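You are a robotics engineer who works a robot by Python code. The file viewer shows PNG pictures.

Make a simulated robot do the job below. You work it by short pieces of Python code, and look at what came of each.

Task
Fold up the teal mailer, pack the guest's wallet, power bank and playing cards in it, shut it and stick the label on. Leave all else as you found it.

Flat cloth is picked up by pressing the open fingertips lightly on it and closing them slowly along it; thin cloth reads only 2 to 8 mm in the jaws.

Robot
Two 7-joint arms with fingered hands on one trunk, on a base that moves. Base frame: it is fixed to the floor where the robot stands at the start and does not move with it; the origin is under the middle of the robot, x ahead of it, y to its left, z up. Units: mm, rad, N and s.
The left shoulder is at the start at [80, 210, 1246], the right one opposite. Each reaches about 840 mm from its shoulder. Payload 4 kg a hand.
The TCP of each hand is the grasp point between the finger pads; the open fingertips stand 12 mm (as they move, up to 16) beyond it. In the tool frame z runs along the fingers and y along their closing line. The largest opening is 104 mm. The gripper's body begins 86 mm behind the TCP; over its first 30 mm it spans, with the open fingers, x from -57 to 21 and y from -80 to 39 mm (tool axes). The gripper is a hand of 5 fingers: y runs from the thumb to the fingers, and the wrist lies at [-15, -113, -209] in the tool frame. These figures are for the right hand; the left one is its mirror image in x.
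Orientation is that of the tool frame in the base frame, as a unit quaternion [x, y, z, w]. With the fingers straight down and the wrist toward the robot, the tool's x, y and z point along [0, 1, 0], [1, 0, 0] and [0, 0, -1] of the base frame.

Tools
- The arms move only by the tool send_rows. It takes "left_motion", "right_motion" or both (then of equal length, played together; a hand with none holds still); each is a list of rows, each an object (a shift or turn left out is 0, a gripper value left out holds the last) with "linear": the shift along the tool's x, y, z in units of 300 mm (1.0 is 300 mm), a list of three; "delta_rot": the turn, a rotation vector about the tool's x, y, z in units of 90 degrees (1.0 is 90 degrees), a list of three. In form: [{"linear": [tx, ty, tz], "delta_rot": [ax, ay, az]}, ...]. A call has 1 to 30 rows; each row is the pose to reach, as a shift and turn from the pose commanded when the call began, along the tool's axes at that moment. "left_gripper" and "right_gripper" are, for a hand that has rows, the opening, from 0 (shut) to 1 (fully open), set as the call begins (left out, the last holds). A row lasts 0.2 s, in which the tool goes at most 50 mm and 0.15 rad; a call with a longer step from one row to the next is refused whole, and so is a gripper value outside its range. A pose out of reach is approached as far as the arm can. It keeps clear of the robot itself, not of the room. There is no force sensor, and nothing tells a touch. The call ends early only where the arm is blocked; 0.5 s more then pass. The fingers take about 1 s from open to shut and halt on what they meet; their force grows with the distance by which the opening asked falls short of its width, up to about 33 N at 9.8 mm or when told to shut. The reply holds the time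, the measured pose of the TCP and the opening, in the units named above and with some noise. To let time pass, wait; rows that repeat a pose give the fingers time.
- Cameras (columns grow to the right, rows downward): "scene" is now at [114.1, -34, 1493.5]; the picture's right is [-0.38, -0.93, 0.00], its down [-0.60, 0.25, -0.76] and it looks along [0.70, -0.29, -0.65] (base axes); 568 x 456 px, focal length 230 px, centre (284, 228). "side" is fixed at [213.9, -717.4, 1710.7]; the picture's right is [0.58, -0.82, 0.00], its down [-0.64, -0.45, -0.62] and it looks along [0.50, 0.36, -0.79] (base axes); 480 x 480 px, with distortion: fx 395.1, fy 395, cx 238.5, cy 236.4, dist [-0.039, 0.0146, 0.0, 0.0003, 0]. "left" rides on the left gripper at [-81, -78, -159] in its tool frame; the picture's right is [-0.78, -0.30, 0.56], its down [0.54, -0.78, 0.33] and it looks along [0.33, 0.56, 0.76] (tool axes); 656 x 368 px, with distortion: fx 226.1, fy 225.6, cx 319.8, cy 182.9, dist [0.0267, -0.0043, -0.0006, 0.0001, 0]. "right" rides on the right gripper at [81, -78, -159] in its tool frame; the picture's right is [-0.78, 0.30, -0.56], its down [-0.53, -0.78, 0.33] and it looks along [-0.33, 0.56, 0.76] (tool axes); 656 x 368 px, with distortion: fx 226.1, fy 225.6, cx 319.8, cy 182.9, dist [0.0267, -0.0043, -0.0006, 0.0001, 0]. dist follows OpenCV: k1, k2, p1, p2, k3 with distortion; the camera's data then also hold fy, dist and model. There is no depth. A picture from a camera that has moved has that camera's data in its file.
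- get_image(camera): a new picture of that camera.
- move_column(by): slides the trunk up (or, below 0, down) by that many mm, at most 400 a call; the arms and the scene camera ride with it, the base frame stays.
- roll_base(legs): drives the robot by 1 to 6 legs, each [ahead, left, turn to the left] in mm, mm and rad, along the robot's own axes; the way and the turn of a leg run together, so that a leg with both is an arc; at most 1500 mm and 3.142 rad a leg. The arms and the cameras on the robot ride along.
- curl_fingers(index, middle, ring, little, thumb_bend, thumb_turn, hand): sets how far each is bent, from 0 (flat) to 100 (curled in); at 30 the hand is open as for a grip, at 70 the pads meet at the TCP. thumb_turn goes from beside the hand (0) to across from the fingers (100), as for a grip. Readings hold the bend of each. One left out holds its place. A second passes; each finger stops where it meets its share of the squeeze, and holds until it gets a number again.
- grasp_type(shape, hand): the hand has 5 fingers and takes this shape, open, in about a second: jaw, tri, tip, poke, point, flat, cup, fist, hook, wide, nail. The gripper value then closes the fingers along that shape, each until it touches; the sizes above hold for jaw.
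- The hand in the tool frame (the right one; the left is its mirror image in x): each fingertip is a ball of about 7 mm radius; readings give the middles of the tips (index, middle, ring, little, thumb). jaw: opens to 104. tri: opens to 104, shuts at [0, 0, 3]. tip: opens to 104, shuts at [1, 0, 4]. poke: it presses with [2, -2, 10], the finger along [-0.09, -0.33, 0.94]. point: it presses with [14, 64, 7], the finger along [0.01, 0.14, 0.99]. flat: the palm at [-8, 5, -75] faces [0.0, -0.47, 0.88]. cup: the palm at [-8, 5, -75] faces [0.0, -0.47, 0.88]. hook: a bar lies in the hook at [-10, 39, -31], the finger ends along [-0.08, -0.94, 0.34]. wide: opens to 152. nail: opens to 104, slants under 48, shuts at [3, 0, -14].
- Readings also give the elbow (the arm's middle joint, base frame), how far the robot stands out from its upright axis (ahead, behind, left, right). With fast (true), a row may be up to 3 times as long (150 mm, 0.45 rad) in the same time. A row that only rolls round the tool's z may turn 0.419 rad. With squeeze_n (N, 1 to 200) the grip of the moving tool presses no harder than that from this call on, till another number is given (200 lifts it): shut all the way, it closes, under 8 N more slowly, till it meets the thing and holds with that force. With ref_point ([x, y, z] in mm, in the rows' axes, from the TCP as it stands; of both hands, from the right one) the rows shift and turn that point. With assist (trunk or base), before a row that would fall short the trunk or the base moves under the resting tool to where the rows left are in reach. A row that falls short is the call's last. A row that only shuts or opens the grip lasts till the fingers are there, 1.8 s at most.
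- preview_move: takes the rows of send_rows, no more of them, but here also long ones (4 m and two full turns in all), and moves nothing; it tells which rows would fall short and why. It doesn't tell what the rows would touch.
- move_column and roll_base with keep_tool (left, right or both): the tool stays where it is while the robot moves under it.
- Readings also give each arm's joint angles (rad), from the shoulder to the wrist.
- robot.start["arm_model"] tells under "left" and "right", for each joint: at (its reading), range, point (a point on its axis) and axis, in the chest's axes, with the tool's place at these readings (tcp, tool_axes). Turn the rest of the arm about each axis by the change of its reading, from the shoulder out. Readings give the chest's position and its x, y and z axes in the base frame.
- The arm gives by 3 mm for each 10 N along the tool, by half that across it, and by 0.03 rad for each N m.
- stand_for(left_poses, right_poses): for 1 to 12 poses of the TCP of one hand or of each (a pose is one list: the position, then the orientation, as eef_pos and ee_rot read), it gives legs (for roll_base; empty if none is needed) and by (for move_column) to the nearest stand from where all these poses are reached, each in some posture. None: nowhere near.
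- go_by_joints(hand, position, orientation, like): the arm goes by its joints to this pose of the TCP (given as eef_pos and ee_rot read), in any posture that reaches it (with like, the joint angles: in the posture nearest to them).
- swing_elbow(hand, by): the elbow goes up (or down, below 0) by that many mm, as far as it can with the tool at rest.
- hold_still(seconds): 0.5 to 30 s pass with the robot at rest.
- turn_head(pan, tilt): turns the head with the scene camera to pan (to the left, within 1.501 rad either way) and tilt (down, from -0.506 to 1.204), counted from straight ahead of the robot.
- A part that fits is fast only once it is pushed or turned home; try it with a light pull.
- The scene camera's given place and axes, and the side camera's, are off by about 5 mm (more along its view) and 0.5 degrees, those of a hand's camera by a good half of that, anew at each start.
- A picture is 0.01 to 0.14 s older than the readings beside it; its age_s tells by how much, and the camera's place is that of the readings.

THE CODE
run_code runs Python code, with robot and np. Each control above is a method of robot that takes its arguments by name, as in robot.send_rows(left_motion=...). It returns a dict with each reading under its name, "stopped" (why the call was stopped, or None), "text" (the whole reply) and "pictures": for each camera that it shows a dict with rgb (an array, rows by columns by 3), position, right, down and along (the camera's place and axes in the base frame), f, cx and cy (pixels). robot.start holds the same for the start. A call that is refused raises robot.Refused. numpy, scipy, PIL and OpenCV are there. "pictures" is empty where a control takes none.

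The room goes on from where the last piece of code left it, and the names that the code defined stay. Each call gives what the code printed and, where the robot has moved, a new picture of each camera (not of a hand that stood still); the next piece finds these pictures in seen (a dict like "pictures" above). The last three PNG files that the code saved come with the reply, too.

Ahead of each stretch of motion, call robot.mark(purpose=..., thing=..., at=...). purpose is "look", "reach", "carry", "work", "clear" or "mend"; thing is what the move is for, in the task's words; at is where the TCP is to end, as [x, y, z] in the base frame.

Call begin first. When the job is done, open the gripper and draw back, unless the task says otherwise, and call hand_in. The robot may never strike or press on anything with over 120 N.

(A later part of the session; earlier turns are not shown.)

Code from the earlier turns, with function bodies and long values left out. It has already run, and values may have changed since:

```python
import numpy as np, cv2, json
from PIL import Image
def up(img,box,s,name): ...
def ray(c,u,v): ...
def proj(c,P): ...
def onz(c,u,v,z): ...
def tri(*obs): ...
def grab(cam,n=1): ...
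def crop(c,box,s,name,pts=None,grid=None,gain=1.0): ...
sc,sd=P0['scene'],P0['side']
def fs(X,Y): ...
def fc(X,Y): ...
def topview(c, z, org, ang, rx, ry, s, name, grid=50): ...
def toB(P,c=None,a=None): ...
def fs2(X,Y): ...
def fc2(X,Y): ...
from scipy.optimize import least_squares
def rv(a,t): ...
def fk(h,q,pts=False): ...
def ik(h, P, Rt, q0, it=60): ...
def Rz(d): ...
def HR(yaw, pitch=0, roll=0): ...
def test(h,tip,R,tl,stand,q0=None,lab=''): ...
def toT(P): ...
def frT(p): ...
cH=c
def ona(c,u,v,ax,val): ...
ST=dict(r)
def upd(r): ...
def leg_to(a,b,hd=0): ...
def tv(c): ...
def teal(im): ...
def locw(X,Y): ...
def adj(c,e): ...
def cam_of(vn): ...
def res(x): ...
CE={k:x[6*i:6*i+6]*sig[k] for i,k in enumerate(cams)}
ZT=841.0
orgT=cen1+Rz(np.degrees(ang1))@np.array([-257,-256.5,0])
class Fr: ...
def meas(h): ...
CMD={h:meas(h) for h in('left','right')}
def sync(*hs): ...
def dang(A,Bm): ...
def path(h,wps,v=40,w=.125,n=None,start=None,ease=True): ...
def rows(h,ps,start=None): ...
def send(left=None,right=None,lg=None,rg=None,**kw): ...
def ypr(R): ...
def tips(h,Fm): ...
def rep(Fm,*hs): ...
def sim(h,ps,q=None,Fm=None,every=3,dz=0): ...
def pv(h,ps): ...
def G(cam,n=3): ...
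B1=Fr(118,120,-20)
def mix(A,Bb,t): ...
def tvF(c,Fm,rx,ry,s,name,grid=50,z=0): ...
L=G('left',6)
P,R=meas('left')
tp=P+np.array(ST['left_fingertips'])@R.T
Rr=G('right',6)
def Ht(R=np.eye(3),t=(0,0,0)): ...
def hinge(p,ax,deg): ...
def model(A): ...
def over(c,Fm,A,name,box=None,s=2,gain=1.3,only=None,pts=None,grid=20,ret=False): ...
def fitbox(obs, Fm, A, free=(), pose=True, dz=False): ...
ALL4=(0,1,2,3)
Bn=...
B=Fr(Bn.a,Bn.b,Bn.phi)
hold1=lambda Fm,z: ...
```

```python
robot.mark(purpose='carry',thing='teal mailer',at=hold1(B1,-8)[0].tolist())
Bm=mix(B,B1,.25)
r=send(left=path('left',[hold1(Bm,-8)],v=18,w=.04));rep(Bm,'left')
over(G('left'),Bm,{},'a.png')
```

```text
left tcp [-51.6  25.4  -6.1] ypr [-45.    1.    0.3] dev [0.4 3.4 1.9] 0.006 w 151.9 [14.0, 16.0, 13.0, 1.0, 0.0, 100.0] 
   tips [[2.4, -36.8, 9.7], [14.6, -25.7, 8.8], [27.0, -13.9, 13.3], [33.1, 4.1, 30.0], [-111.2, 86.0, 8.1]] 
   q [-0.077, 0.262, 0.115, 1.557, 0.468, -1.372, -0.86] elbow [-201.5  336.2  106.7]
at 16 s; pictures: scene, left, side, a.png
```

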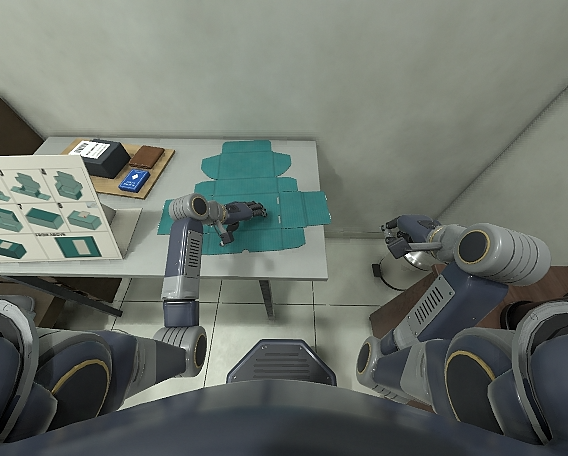

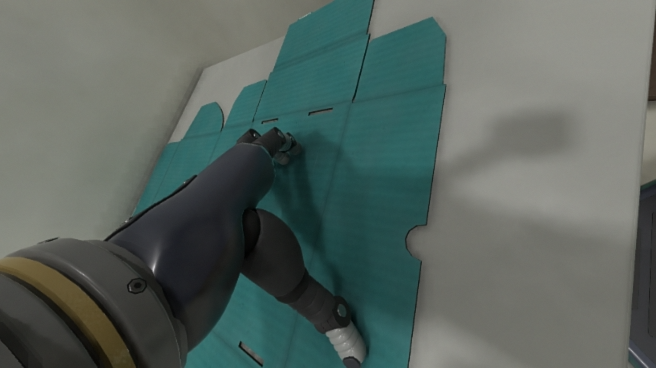

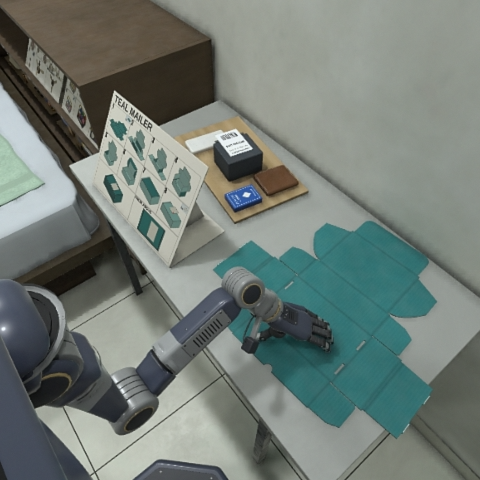

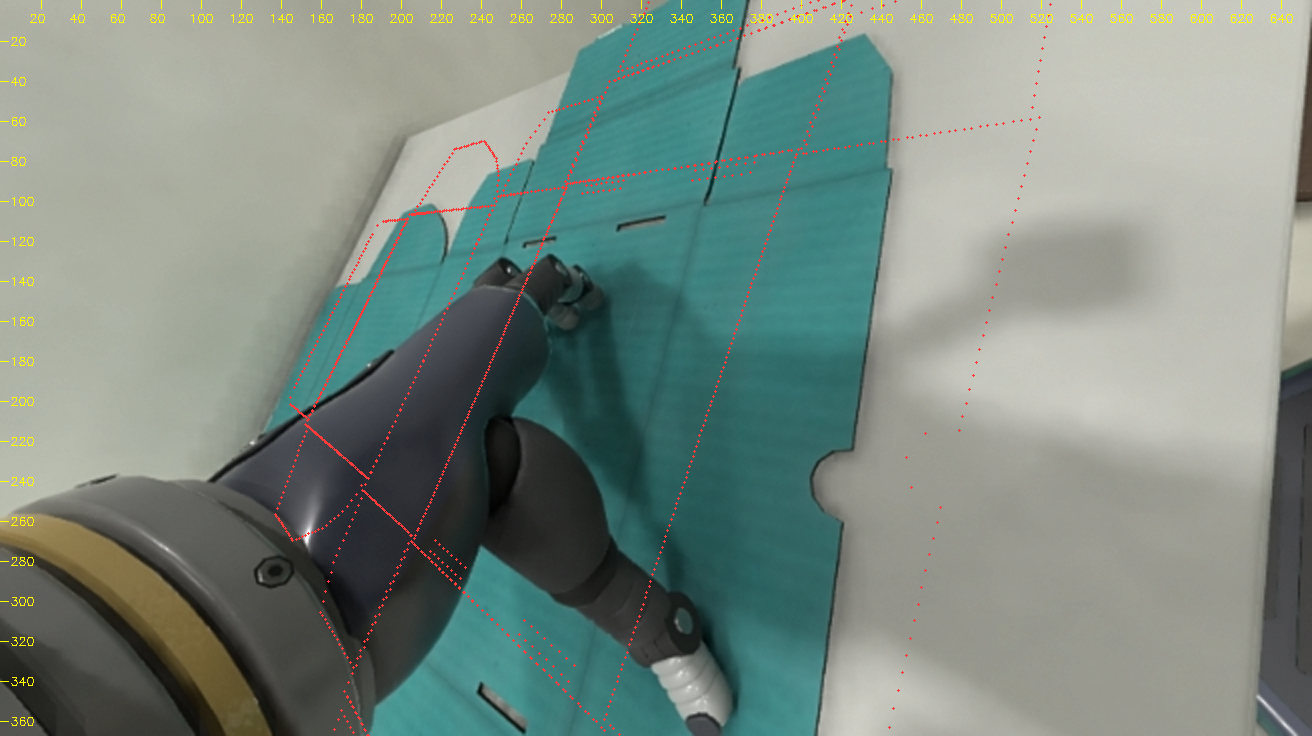

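```python
ZT=842.3; orgT[2]=ZT; T=Fr(0,0,0)
L=G('left',4);Rr=G('right',4)
B,_=fitbox([(L,(269,120.5),'slotR1',ALL4),(L,(320,111),'slotR-1',ALL4),(L,(250.5,353),'slotL-1',ALL4),(L,(445,83.5),'F',1),(L,(445,35),'eFR',3),(L,(431,15.5),'eFR',2),(L,(425.5,224),'F',2),(L,(420.5,260),'F',6)],B,{},dz=True)
B=Fr(B.a,B.b,B.phi)
over(Rr,B,{},'a.png',box=(60,0,340,220),s=4.5,pts=T.w([[0,0,-2],[100,0,-2],[200,0,-2],[400,0,-2],[0,100,-2]]))
tvF(Rr,T,(-30,400),(-100,150),2.6,'b.png',25)
for p in [(-71,-281,0),(0,-281,0),(71,-281,0)]: print(T.l(B.w(p)))
```

```text
Fr(231.4,260.9,5.3) z 1.2 {} res [-0.2, 0.4, 0.1, 0.2, -0.0, 0.4, 0.0, -0.8, 0.1, -0.3, 1.0, 1.1, -0.4, -0.5, -0.3, -0.1]
[186.8 -25.5   0. ]
[257.5 -18.9   0. ]
[328.2 -12.3   0. ]
at 16 s; pictures: a.png, b.png
```

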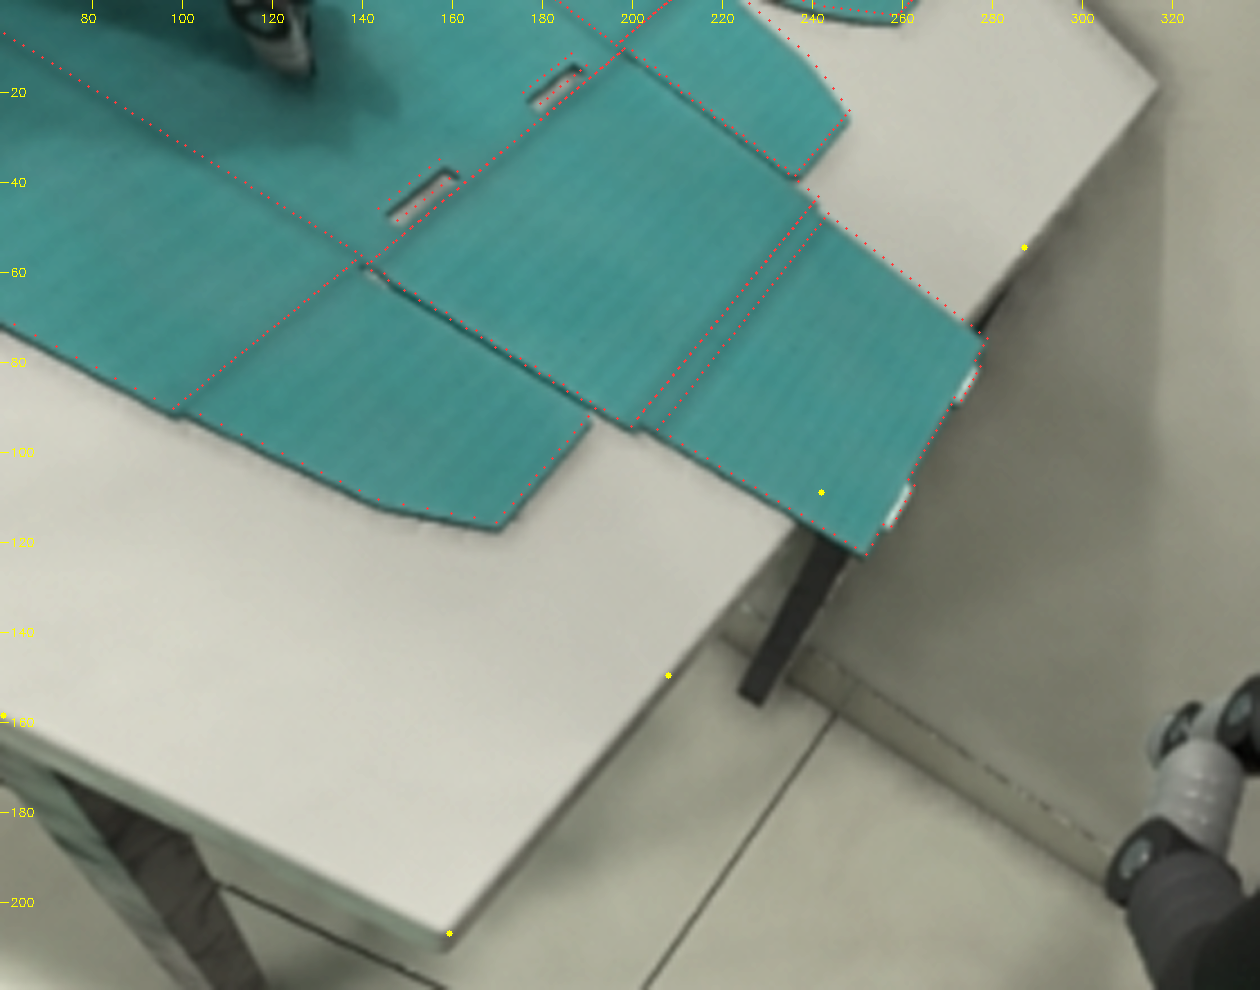

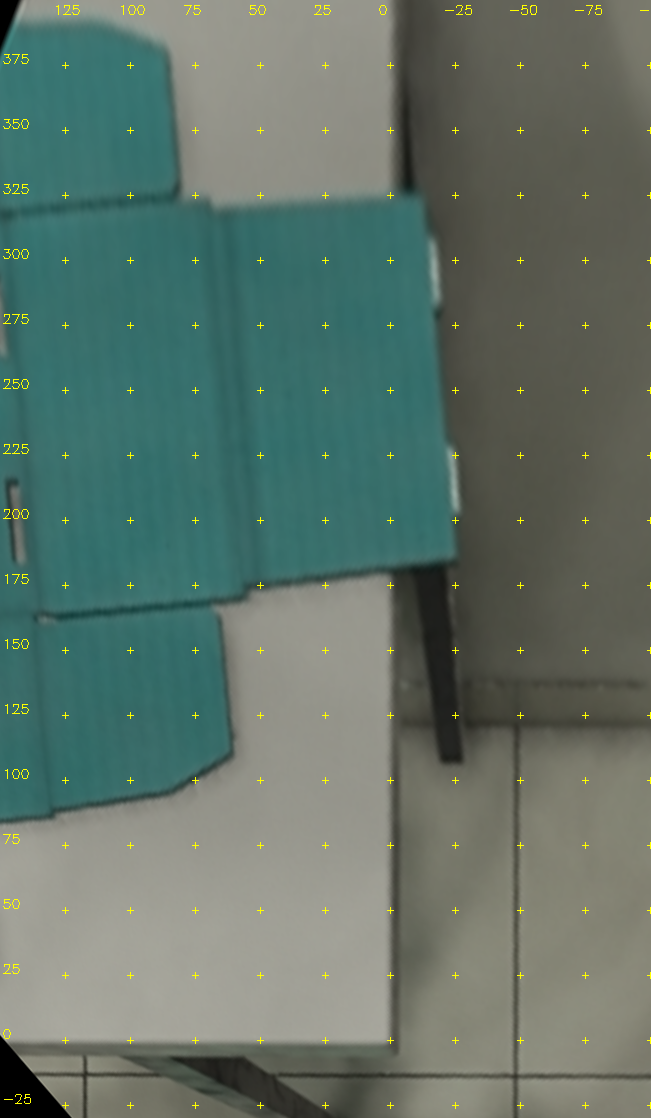

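```python
p,e=tri((Rr,352,278),(adj(cH,CE['scene']),310,115),(adj(sc,CE['scene']),516,260));print(T.l(p),e)
print(T.l(onz(Rr,335,366,p[2])))
pin=B.l(T.w([205,-18,-1]));print(pin)
B1=Fr(116,120,-20)
gp=lambda Fm,yaw,back=0,pitch=78,dz=0:Fm.pose(pin+[0,0,dz],yaw,pitch,0,(0,0,back))
pR=path('right',[gp(B,58,70,68,20),gp(B,63,25),gp(B,63,0)])
q=sim('right',pR);pv('right',pR)
pD=path('right',[gp(B1,55,0,75)],start=gp(B,63,0),v=25);sim('right',pD,q);print(T.l(B1.w(pin)))
```

```text
[  56.7 -337.2  -46.3] [6.8, 3.1, 4.0]
[ -87.6 -346.3  -46.3]
[ -52.2 -275.2   -1. ]
0 err 0 0.00 [0.11, 0.13, 0.38, 2.45, 0.33, -1.95, -0.31] el [-233.  -72.  104.] wr [-109. -150.  367.]
3 err 0 0.00 [0.2, -0.03, 0.5, 2.29, 0.83, -1.64, -0.58] el [-278.  -63.  104.] wr [-109. -200.  312.]
6 err 0 0.00 [0.23, -0.03, 0.53, 1.96, 1.23, -1.5, -0.98] el [-280.  -62.  104.] wr [ -77. -246.  230.]
9 err 0 0.00 [0.24, 0.13, 0.53, 1.48, 1.48, -1.6, -1.42] el [-232.  -73.  104.] wr [ -15. -279.  131.]
12 err 0 0.00 [0.35, 0.47, 0.49, 0.73, 1.48, -1.86, -1.92] el [-139. -109.  128.] wr [  75. -294.   26.]
14 err 20 0.05 [0.42, 0.7, 0.46, 0.06, 1.4, -1.88, -2.32] el [ -87. -142.  163.] wr [ 107. -246.  -42.]
15 err 21 0.05 [0.38, 0.7, 0.49, 0.06, 1.4, -1.85, -2.34] el [ -84. -134.  163.] wr [ 112. -230.  -43.]
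right hand would fall short: row 15, 16 (row 15: joint 4 at its end (1 is at the shoulder); short by 29.0 mm and 0.07 rad; the last pose is in reach with the trunk moved by -150.0 mm; with assist the robot looks for a place from which the rows are in reach)
right fingertips at the last pose, as now bent (base frame): [[555.0, -860.0, 899.0], [528.0, -932.0, 847.0], [537.0, -945.0, 845.0], [544.0, -956.0, 846.0], [530.0, -885.0, 878.0]]
0 err 15 0.04 [0.4, 0.68, 0.5, 0.06, 1.39, -1.87, -2.35] el [ -90. -135.  159.] wr [ 102. -234.  -50.]
1 err 3 0.01 [0.44, 0.65, 0.5, 0.06, 1.38, -1.9, -2.38] el [ -99. -139.  154.] wr [  81. -243.  -63.]
3 err 0 0.00 [0.32, 0.38, 0.62, 0.51, 1.53, -1.94, -2.22] el [-160.  -96.  119.] wr [  19. -253.  -65.]
6 err 0 0.00 [0.22, 0.11, 0.71, 0.84, 1.74, -1.92, -2.14] el [-236.  -68.  104.] wr [ -75. -261.  -61.]
9 err 0 0.00 [0.23, -0.12, 0.74, 1.01, 1.92, -1.9, -2.15] el [-301.  -54.  107.] wr [-166. -265.  -58.]
11 err 0 0.00 [0.26, -0.2, 0.75, 1.05, 1.98, -1.91, -2.17] el [-324.  -46.  113.] wr [-208. -266.  -56.]
[ -27.2 -120.8   -1. ]
at 16 s; pictures: scene, side
```

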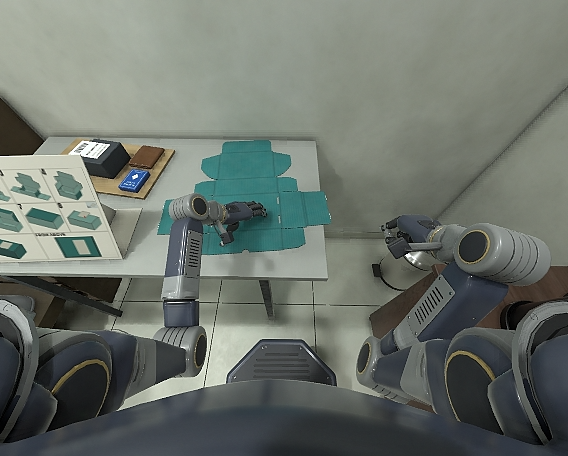

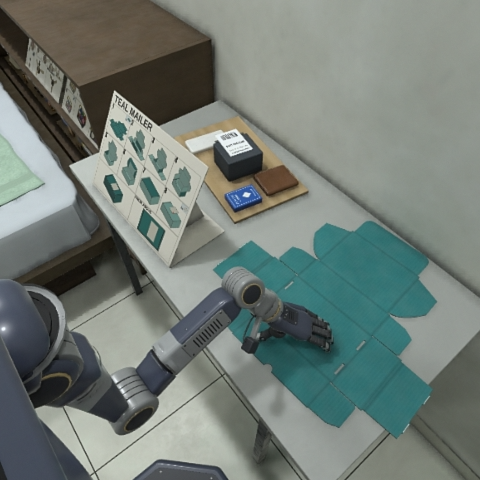

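```python
robot.mark(purpose='clear',thing='teal mailer',at=hold1(B1,45)[0].tolist())
P,R=CMD['left']
r=send(left=path('left',[(P+[0,0,30],R),hold1(B1,115)]))
robot.mark(purpose='reach',thing='teal mailer wing',at=gp(B,60,0,74)[0].tolist())
r=upd(robot.move_column(by=-70));r=upd(robot.grasp_type(shape='jaw',hand='right'));sync();rep(T)
pR=path('right',[gp(B,52,85,60,20),gp(B,60,32,74)])
q=sim('right',pR+[gp(B,60,0,74)]);pv('right',pR+[gp(B,60,0,74)])
```

```text
left tcp [ 72.6 160.2  46.4] ypr [-64.9   0.8   0.1] dev [0. 0. 0.] 0.000 w 152.0 [14.0, 16.0, 13.0, 1.0, 0.0, 100.0] 
   tips [[102.2, 83.3, 62.0], [117.5, 89.6, 60.9], [133.2, 96.4, 65.3], [145.6, 111.1, 83.2], [37.1, 235.8, 60.2]] 
   q [-0.255, 0.358, 0.016, 1.916, 0.511, -1.796, -0.667] elbow [-175.2  319.8   47. ]
right tcp [   7.  -123.3   93.9] ypr [ 0.6 -0.   0. ] dev [0. 0. 0.] 0.000 w 97.6 [31.0, 33.0, 38.0, 44.0, 33.0, 98.0] 
   tips [[64.7, -116.6, 90.9], [61.5, -134.1, 88.6], [56.6, -149.5, 91.1], [51.2, -165.4, 107.4], [-48.0, -123.2, 91.3]] 
   q [0.075, 0.162, 0.342, 2.464, 0.22, -2.011, -0.272] elbow [-221.   -74.7   36.6]
0 err 0 0.00 [0.09, 0.14, 0.37, 2.44, 0.31, -1.95, -0.3] el [-231.  -73.   34.] wr [-108. -148.  297.]
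3 err 0 0.00 [0.18, 0.03, 0.48, 2.29, 0.77, -1.67, -0.55] el [-261.  -68.   33.] wr [-101. -195.  253.]
6 err 0 0.00 [0.21, 0.05, 0.52, 2.02, 1.15, -1.54, -0.9] el [-257.  -68.   33.] wr [ -68. -239.  192.]
9 err 0 0.00 [0.22, 0.18, 0.52, 1.64, 1.43, -1.59, -1.27] el [-218.  -76.   35.] wr [  -8. -273.  121.]
12 err 0 0.00 [0.25, 0.39, 0.51, 1.1, 1.58, -1.76, -1.65] el [-158.  -92.   49.] wr [  72. -285.   32.]
15 err 0 0.00 [0.22, 0.54, 0.48, 0.59, 1.6, -1.8, -2.0] el [-118.  -98.   67.] wr [ 122. -235.  -52.]
every row is in reach
right fingertips at the last pose, as now bent (base frame): [[564.0, -864.0, 895.0], [578.0, -874.0, 897.0], [587.0, -887.0, 899.0], [588.0, -911.0, 898.0], [546.0, -894.0, 783.0]]
at 22 s; pictures: scene, right, left, side
```

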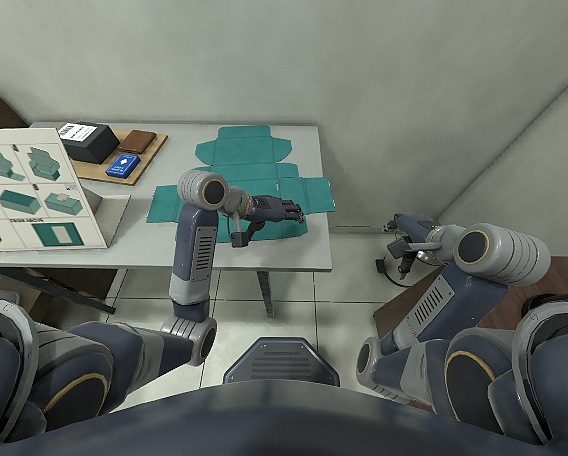

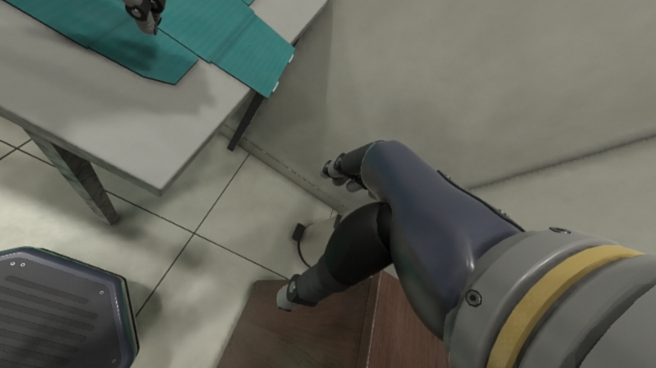

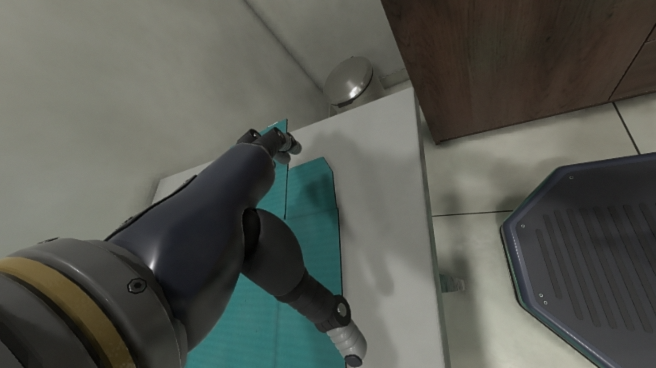

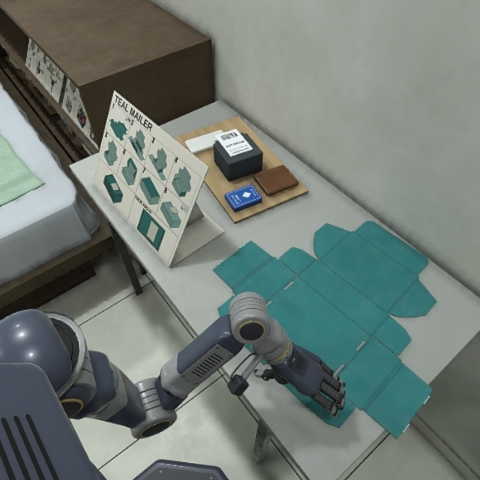

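```python
r=send(right=pR,rg=0.28);rep(T,'right');print(ST['right_fingertips'])
Rr=G('right')
P,R=meas('right')
over(Rr,B,{},'a.png',box=(160,60,460,300),s=4,pts=np.r_[T.w([[100,0,-2],[200,0,-2],[300,0,-2]]),[B.w(pin)]])
```

```text
right tcp [194.6 -46.6   5.3] ypr [65.4 74.2  0.1] dev [ 2.4 -0.6 -2.5] 0.004 w 27.6 [58.0, 59.0, 59.0, 59.0, 59.0, 100.0] 
   tips [[193.0, -35.4, 25.6], [208.3, -42.5, 24.1], [221.6, -51.2, 26.2], [231.9, -69.0, 32.0], [194.0, -49.8, -17.2]] 
   q [0.279, 0.52, 0.478, 0.653, 1.595, -1.857, -1.936] elbow [-123.4 -101.7   64.3]
[[6.1, 22.1, 3.6], [-10.8, 20.7, 3.9], [-26.5, 22.1, 1.1], [-43.3, 24.4, -12.0], [-0.9, -22.5, 3.1]]
at 27 s; pictures: scene, right, side, a.png
```

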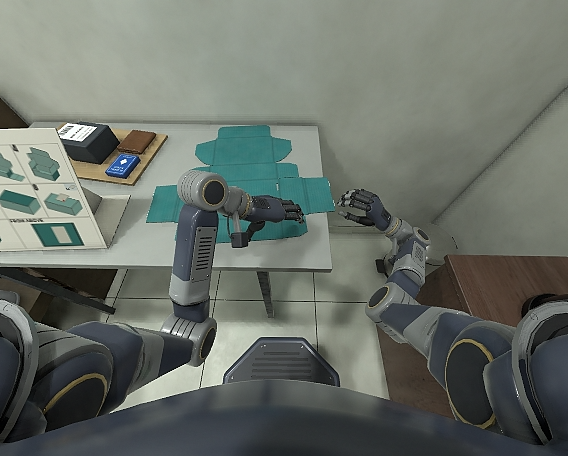

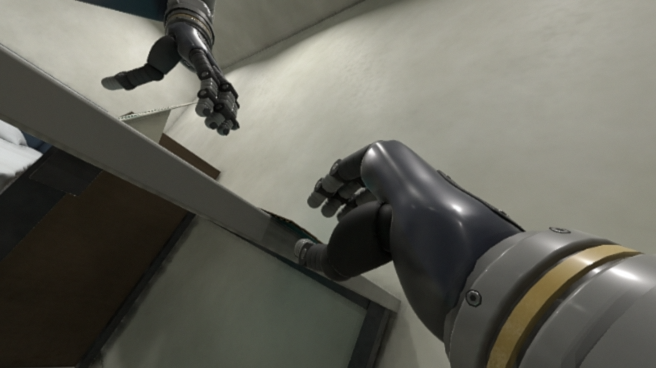

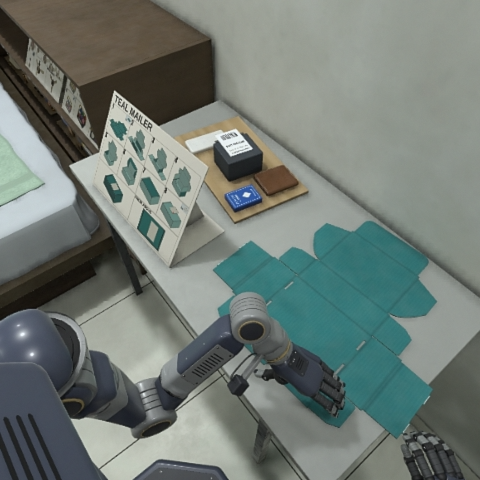

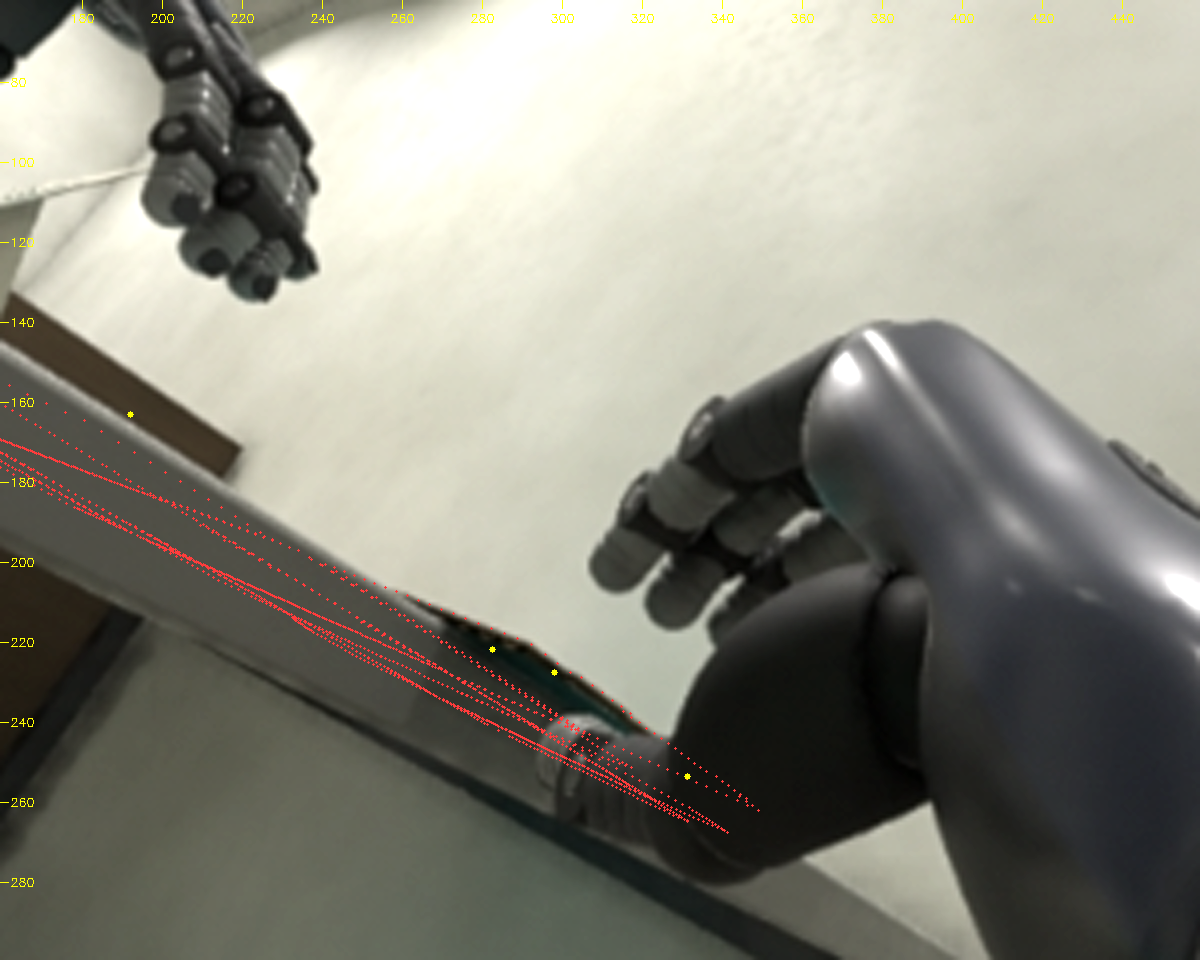

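```python
sync('right')
pin=B.l(T.w([205,-16,-1.5]))
r=send(right=path('right',[gp(B,60,0,77)],v=14))
r=send(right=[CMD['right']],rg=0,squeeze_n=12);rep(T,'right');print(ST['right_fingertips'])
Rr=G('right')
over(Rr,B,None,'a.png',box=(200,120,400,280),s=6)
```

```text
right tcp [203.2 -17.    0. ] ypr [65.2 76.8 -0.3] dev [-1.8 -1.   1.5] 0.007 w 0.0 [67.0, 70.0, 70.0, 72.0, 70.0, 100.0] 
   tips [[200.3, -8.6, 4.4], [214.8, -16.4, 6.3], [228.9, -27.1, 5.4], [237.0, -45.8, 4.8], [203.5, -15.4, -8.6]] 
   q [0.213, 0.534, 0.49, 0.572, 1.635, -1.824, -2.021] elbow [-120.9  -95.9   66.3]
[[6.1, 5.8, 5.3], [-10.3, 7.3, 3.8], [-27.6, 5.5, 0.4], [-42.8, 1.7, -12.7], [0.4, -8.0, 3.5]]
at 30 s; pictures: scene, right, side, a.png
```

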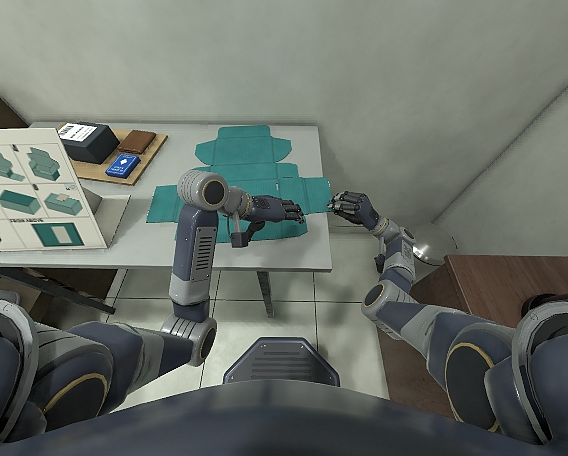

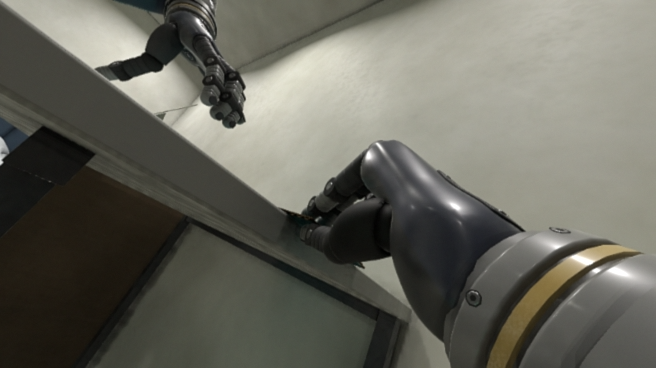

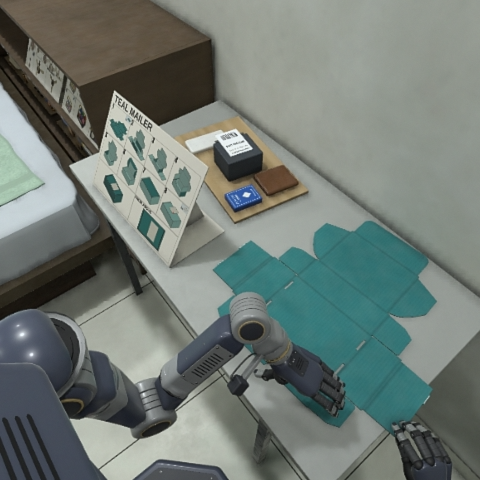

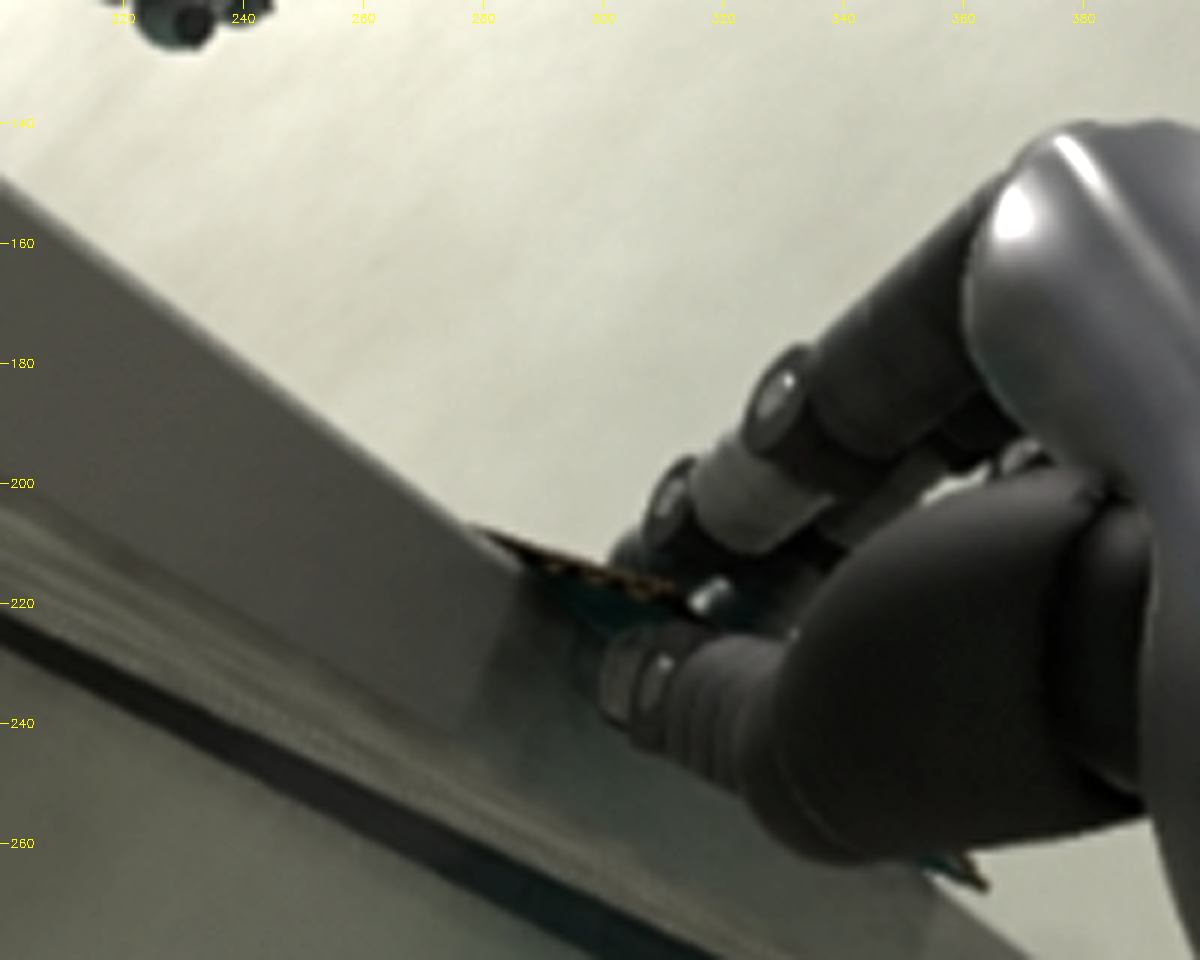

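```python
robot.mark(purpose='carry',thing='teal mailer',at=gp(B1,53,0,77)[0].tolist())
Bm=mix(B,B1,.6)
r=send(right=path('right',[gp(Bm,57,0,77,1)],v=22,w=.05));rep(T,'right')
sd_=G('side');sc_=G('scene');L=G('left')
over(sc_,Bm,{},'a.png',box=(160,110,420,310),s=4.5)
over(sd_,Bm,{},'b.png',box=(200,220,480,480),s=3.5)
```

```text
right tcp [ 60.2 -82.    1.8] ypr [46.9 76.8 -0. ] dev [-3.9  1.9  2.3] 0.005 w 0.0 [69.0, 70.0, 71.0, 72.0, 69.0, 100.0] 
   tips [[59.5, -73.0, 5.2], [71.2, -86.5, 7.0], [79.8, -100.7, 7.0], [84.2, -120.0, 5.8], [61.0, -80.5, -6.8]] 
   q [0.14, -0.077, 0.625, 1.244, 2.0, -1.742, -1.923] elbow [-290.9  -60.2   36.6]
at 33 s; pictures: scene, right, side, a.png, b.png
```

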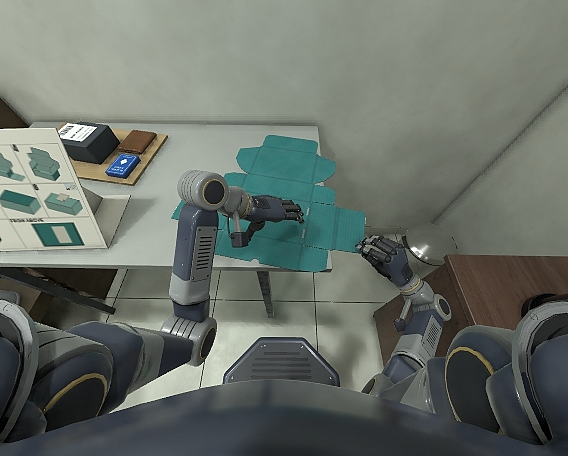

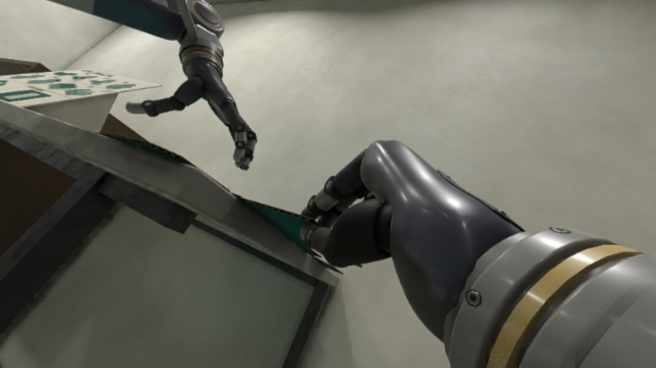

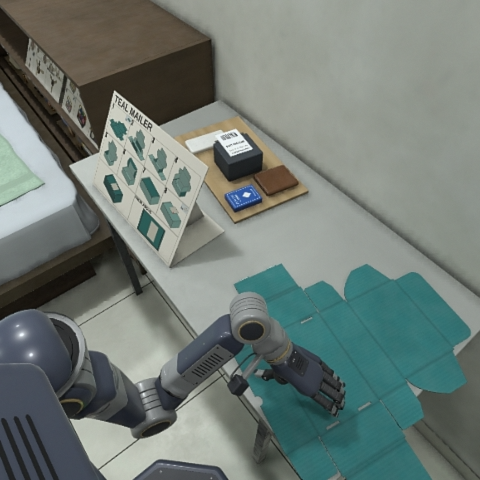

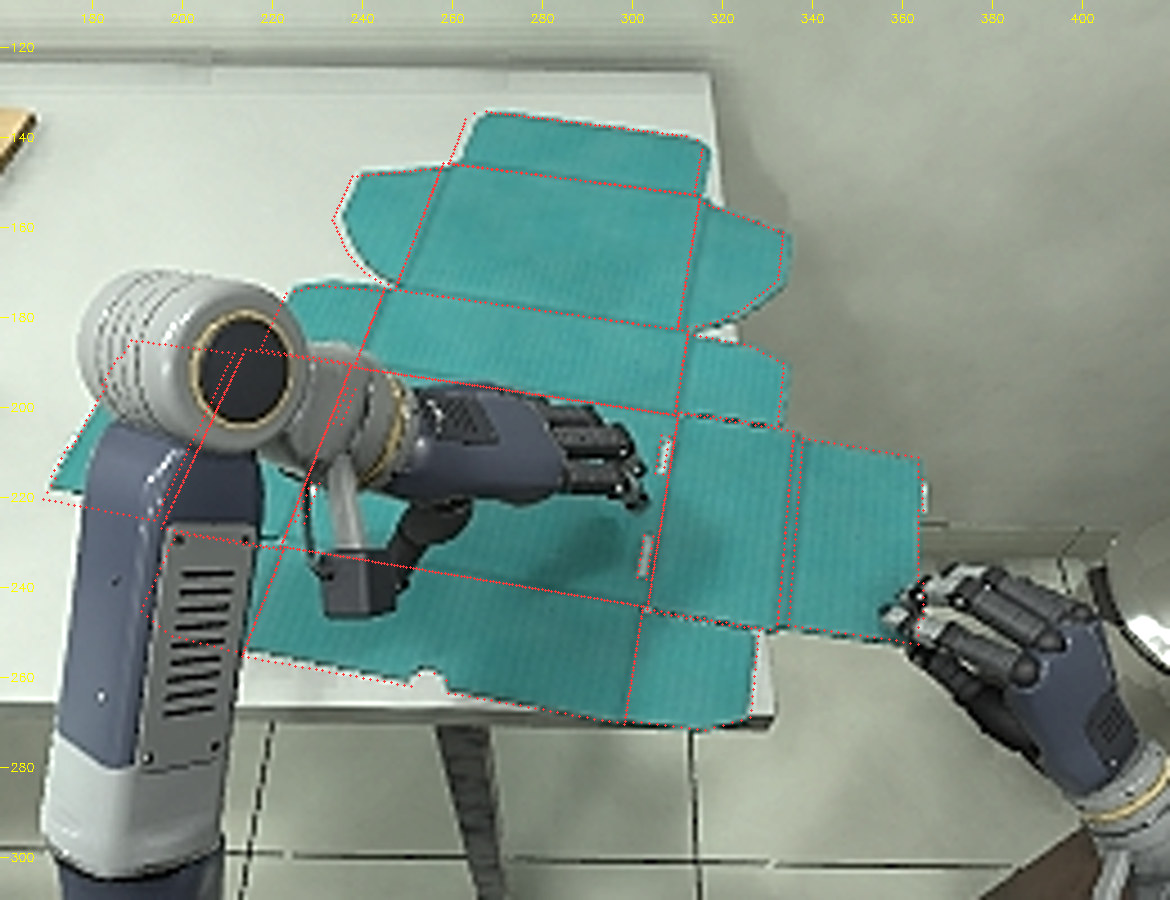

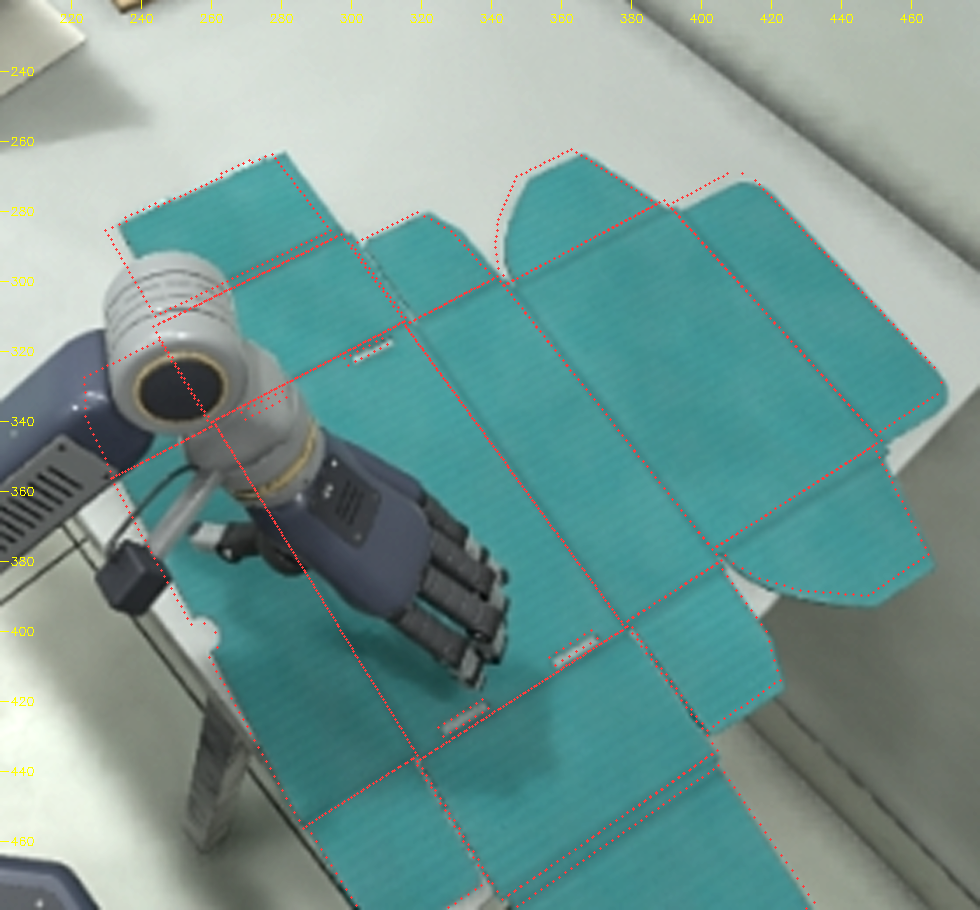

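```python
r=send(right=path('right',[gp(B1,54,0,77,0)],v=22,w=.05));rep(T,'right')
sd_=G('side');sc_=G('scene');L=G('left')
over(sc_,B1,{},'a.png',box=(170,130,430,330),s=4.5)
over(L,B1,{},'b.png')
```

```text
right tcp [ -29.3 -116.5    1.1] ypr [33.9 76.8 -0.2] dev [-3.   2.5  2.6] 0.005 w 0.0 [69.0, 70.0, 71.0, 72.0, 69.0, 100.0] 
   tips [[-28.0, -107.6, 4.5], [-18.8, -122.4, 5.6], [-14.3, -138.9, 5.7], [-14.6, -158.9, 5.2], [-28.2, -115.3, -7.5]] 
   q [0.272, -0.379, 0.621, 1.389, 2.196, -1.751, -2.023] elbow [-374.   -33.    59.4]
at 34 s; pictures: scene, right, side, a.png, b.png
```

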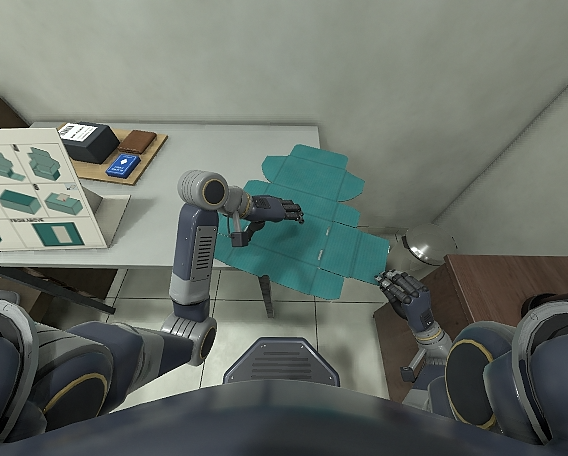

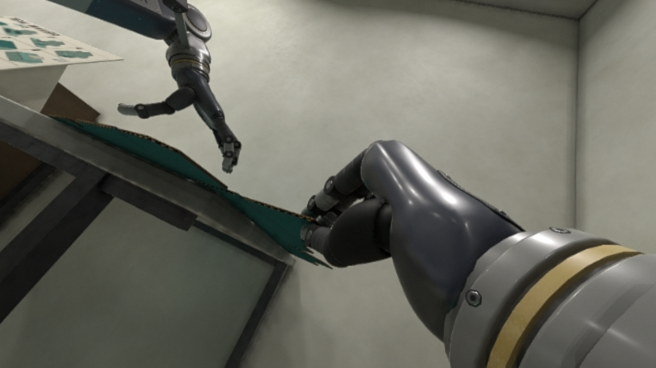

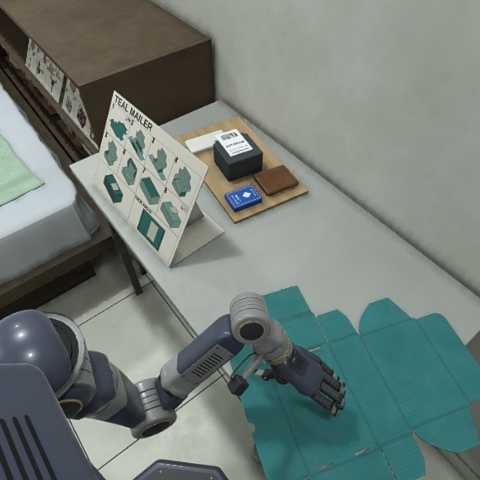

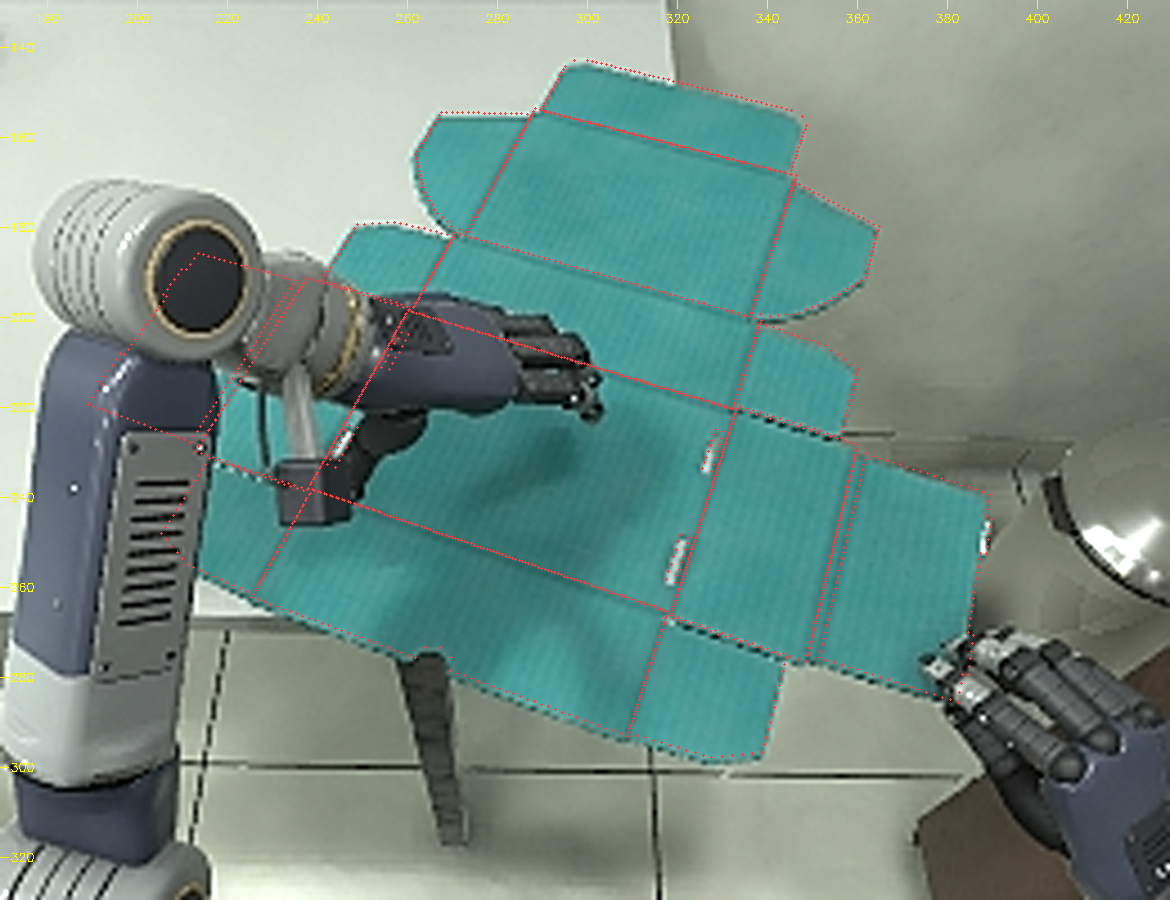

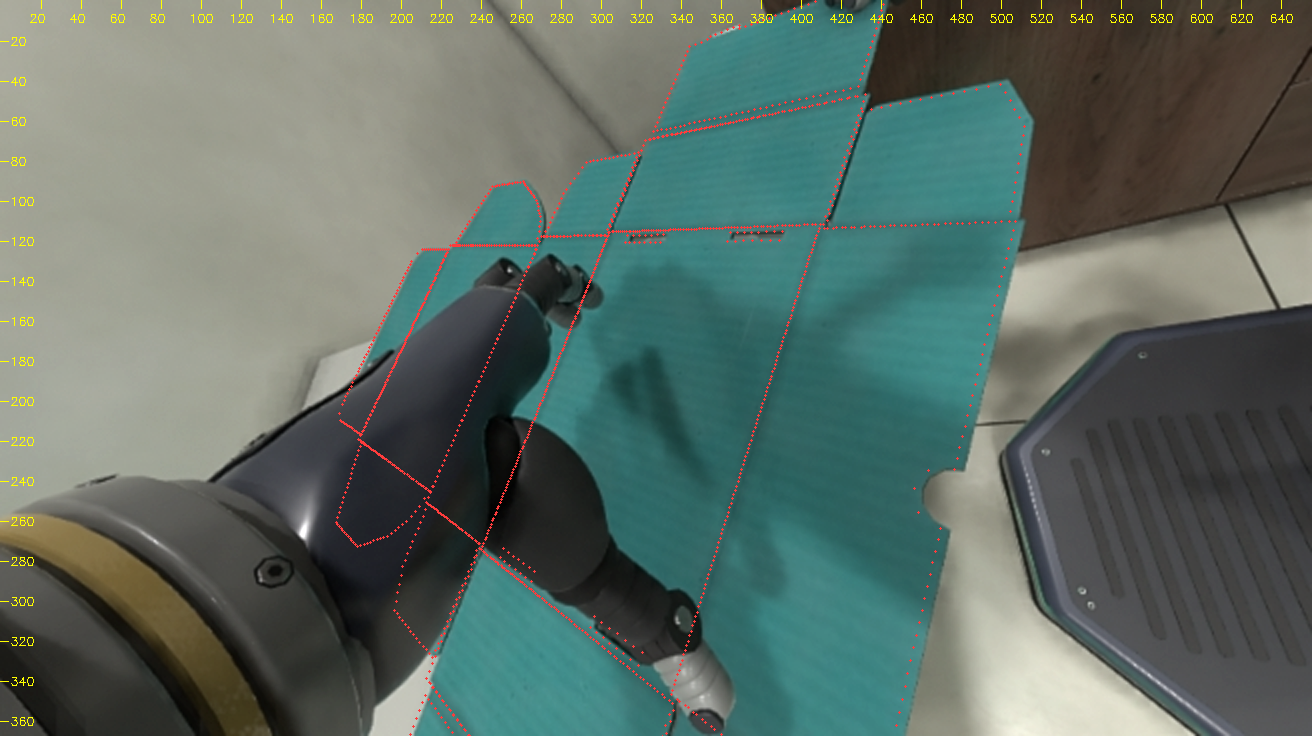

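```python
B,_=fitbox([(L,(323.5,118.3),'slotR1',ALL4),(L,(378,116),'slotR-1',ALL4),(L,(511,109),'F',1),(L,(516,60),'eFR',3),(L,(503,38.5),'eFR',2),(L,(481.5,234),'F',2),(L,(474,264.5),'F',6),(sc_,(347.5,169),'lid',1),(sc_,(266.5,156),'fL',5),(sd_,(298,286.5),'iL',10)],B1,{},free=['F'])
robot.mark(purpose='reach',thing='teal mailer',at=hold1(B,-7)[0].tolist())
sync('left')
r=send(left=path('left',[hold1(B,6)])+path('left',[hold1(B,-7)],v=7,start=hold1(B,6)));rep(B,'left')
robot.mark(purpose='clear',thing='teal mailer wing',at=B.w([20,-270,70]).tolist())
P,R=CMD['right']
w1=(P-R[:,2]*30,R)
pR=[CMD['right']]+path('right',[w1,B.pose((-45,-305,45),54,55),B.pose((40,-275,60),68,30)])
sim('right',pR)
```

```text
Fr(113.5,120.0,-20.0) z 0.0 {'F': np.float64(1.0)} res [-0.6, 0.0, 0.5, 1.1, 0.6, -0.9, -0.0, 0.3, 0.6, 0.9, -0.5, -0.2, -0.0, -0.8, -0.9, 0.1, 1.1, -1.1, -0.6, -1.4]
left tcp [-49.9  21.2  -5.5] ypr [-44.9   1.3   0.2] dev [ 2.1 -0.8  1.5] 0.006 w 152.1 [14.0, 16.0, 13.0, 1.0, 0.0, 100.0] 
   tips [[4.1, -40.8, 10.7], [16.4, -29.7, 9.7], [28.7, -17.9, 14.2], [35.2, 0.2, 32.1], [-109.3, 80.7, 7.8]] 
   q [-0.255, 0.234, 0.01, 1.848, 0.503, -1.614, -0.756] elbow [-207.8  330.    33.5]
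0 err 0 0.00 [0.26, -0.36, 0.63, 1.36, 2.18, -1.75, -2.02] el [-368.  -36.   58.] wr [-208. -260.  -65.]
3 err 0 0.00 [0.24, -0.41, 0.81, 1.63, 2.05, -1.7, -1.77] el [-381.  -34.   64.] wr [-232. -291.   17.]
6 err 0 0.00 [-0.03, -0.21, 1.13, 1.87, 1.65, -1.76, -1.4] el [-325.  -62.   42.] wr [-176. -311.  122.]
9 err 0 0.00 [0.44, 0.22, 0.54, 1.83, 1.17, -1.98, -1.24] el [-205.  -89.   37.] wr [ -68. -313.  184.]
at 36 s; pictures: scene, left, side
```

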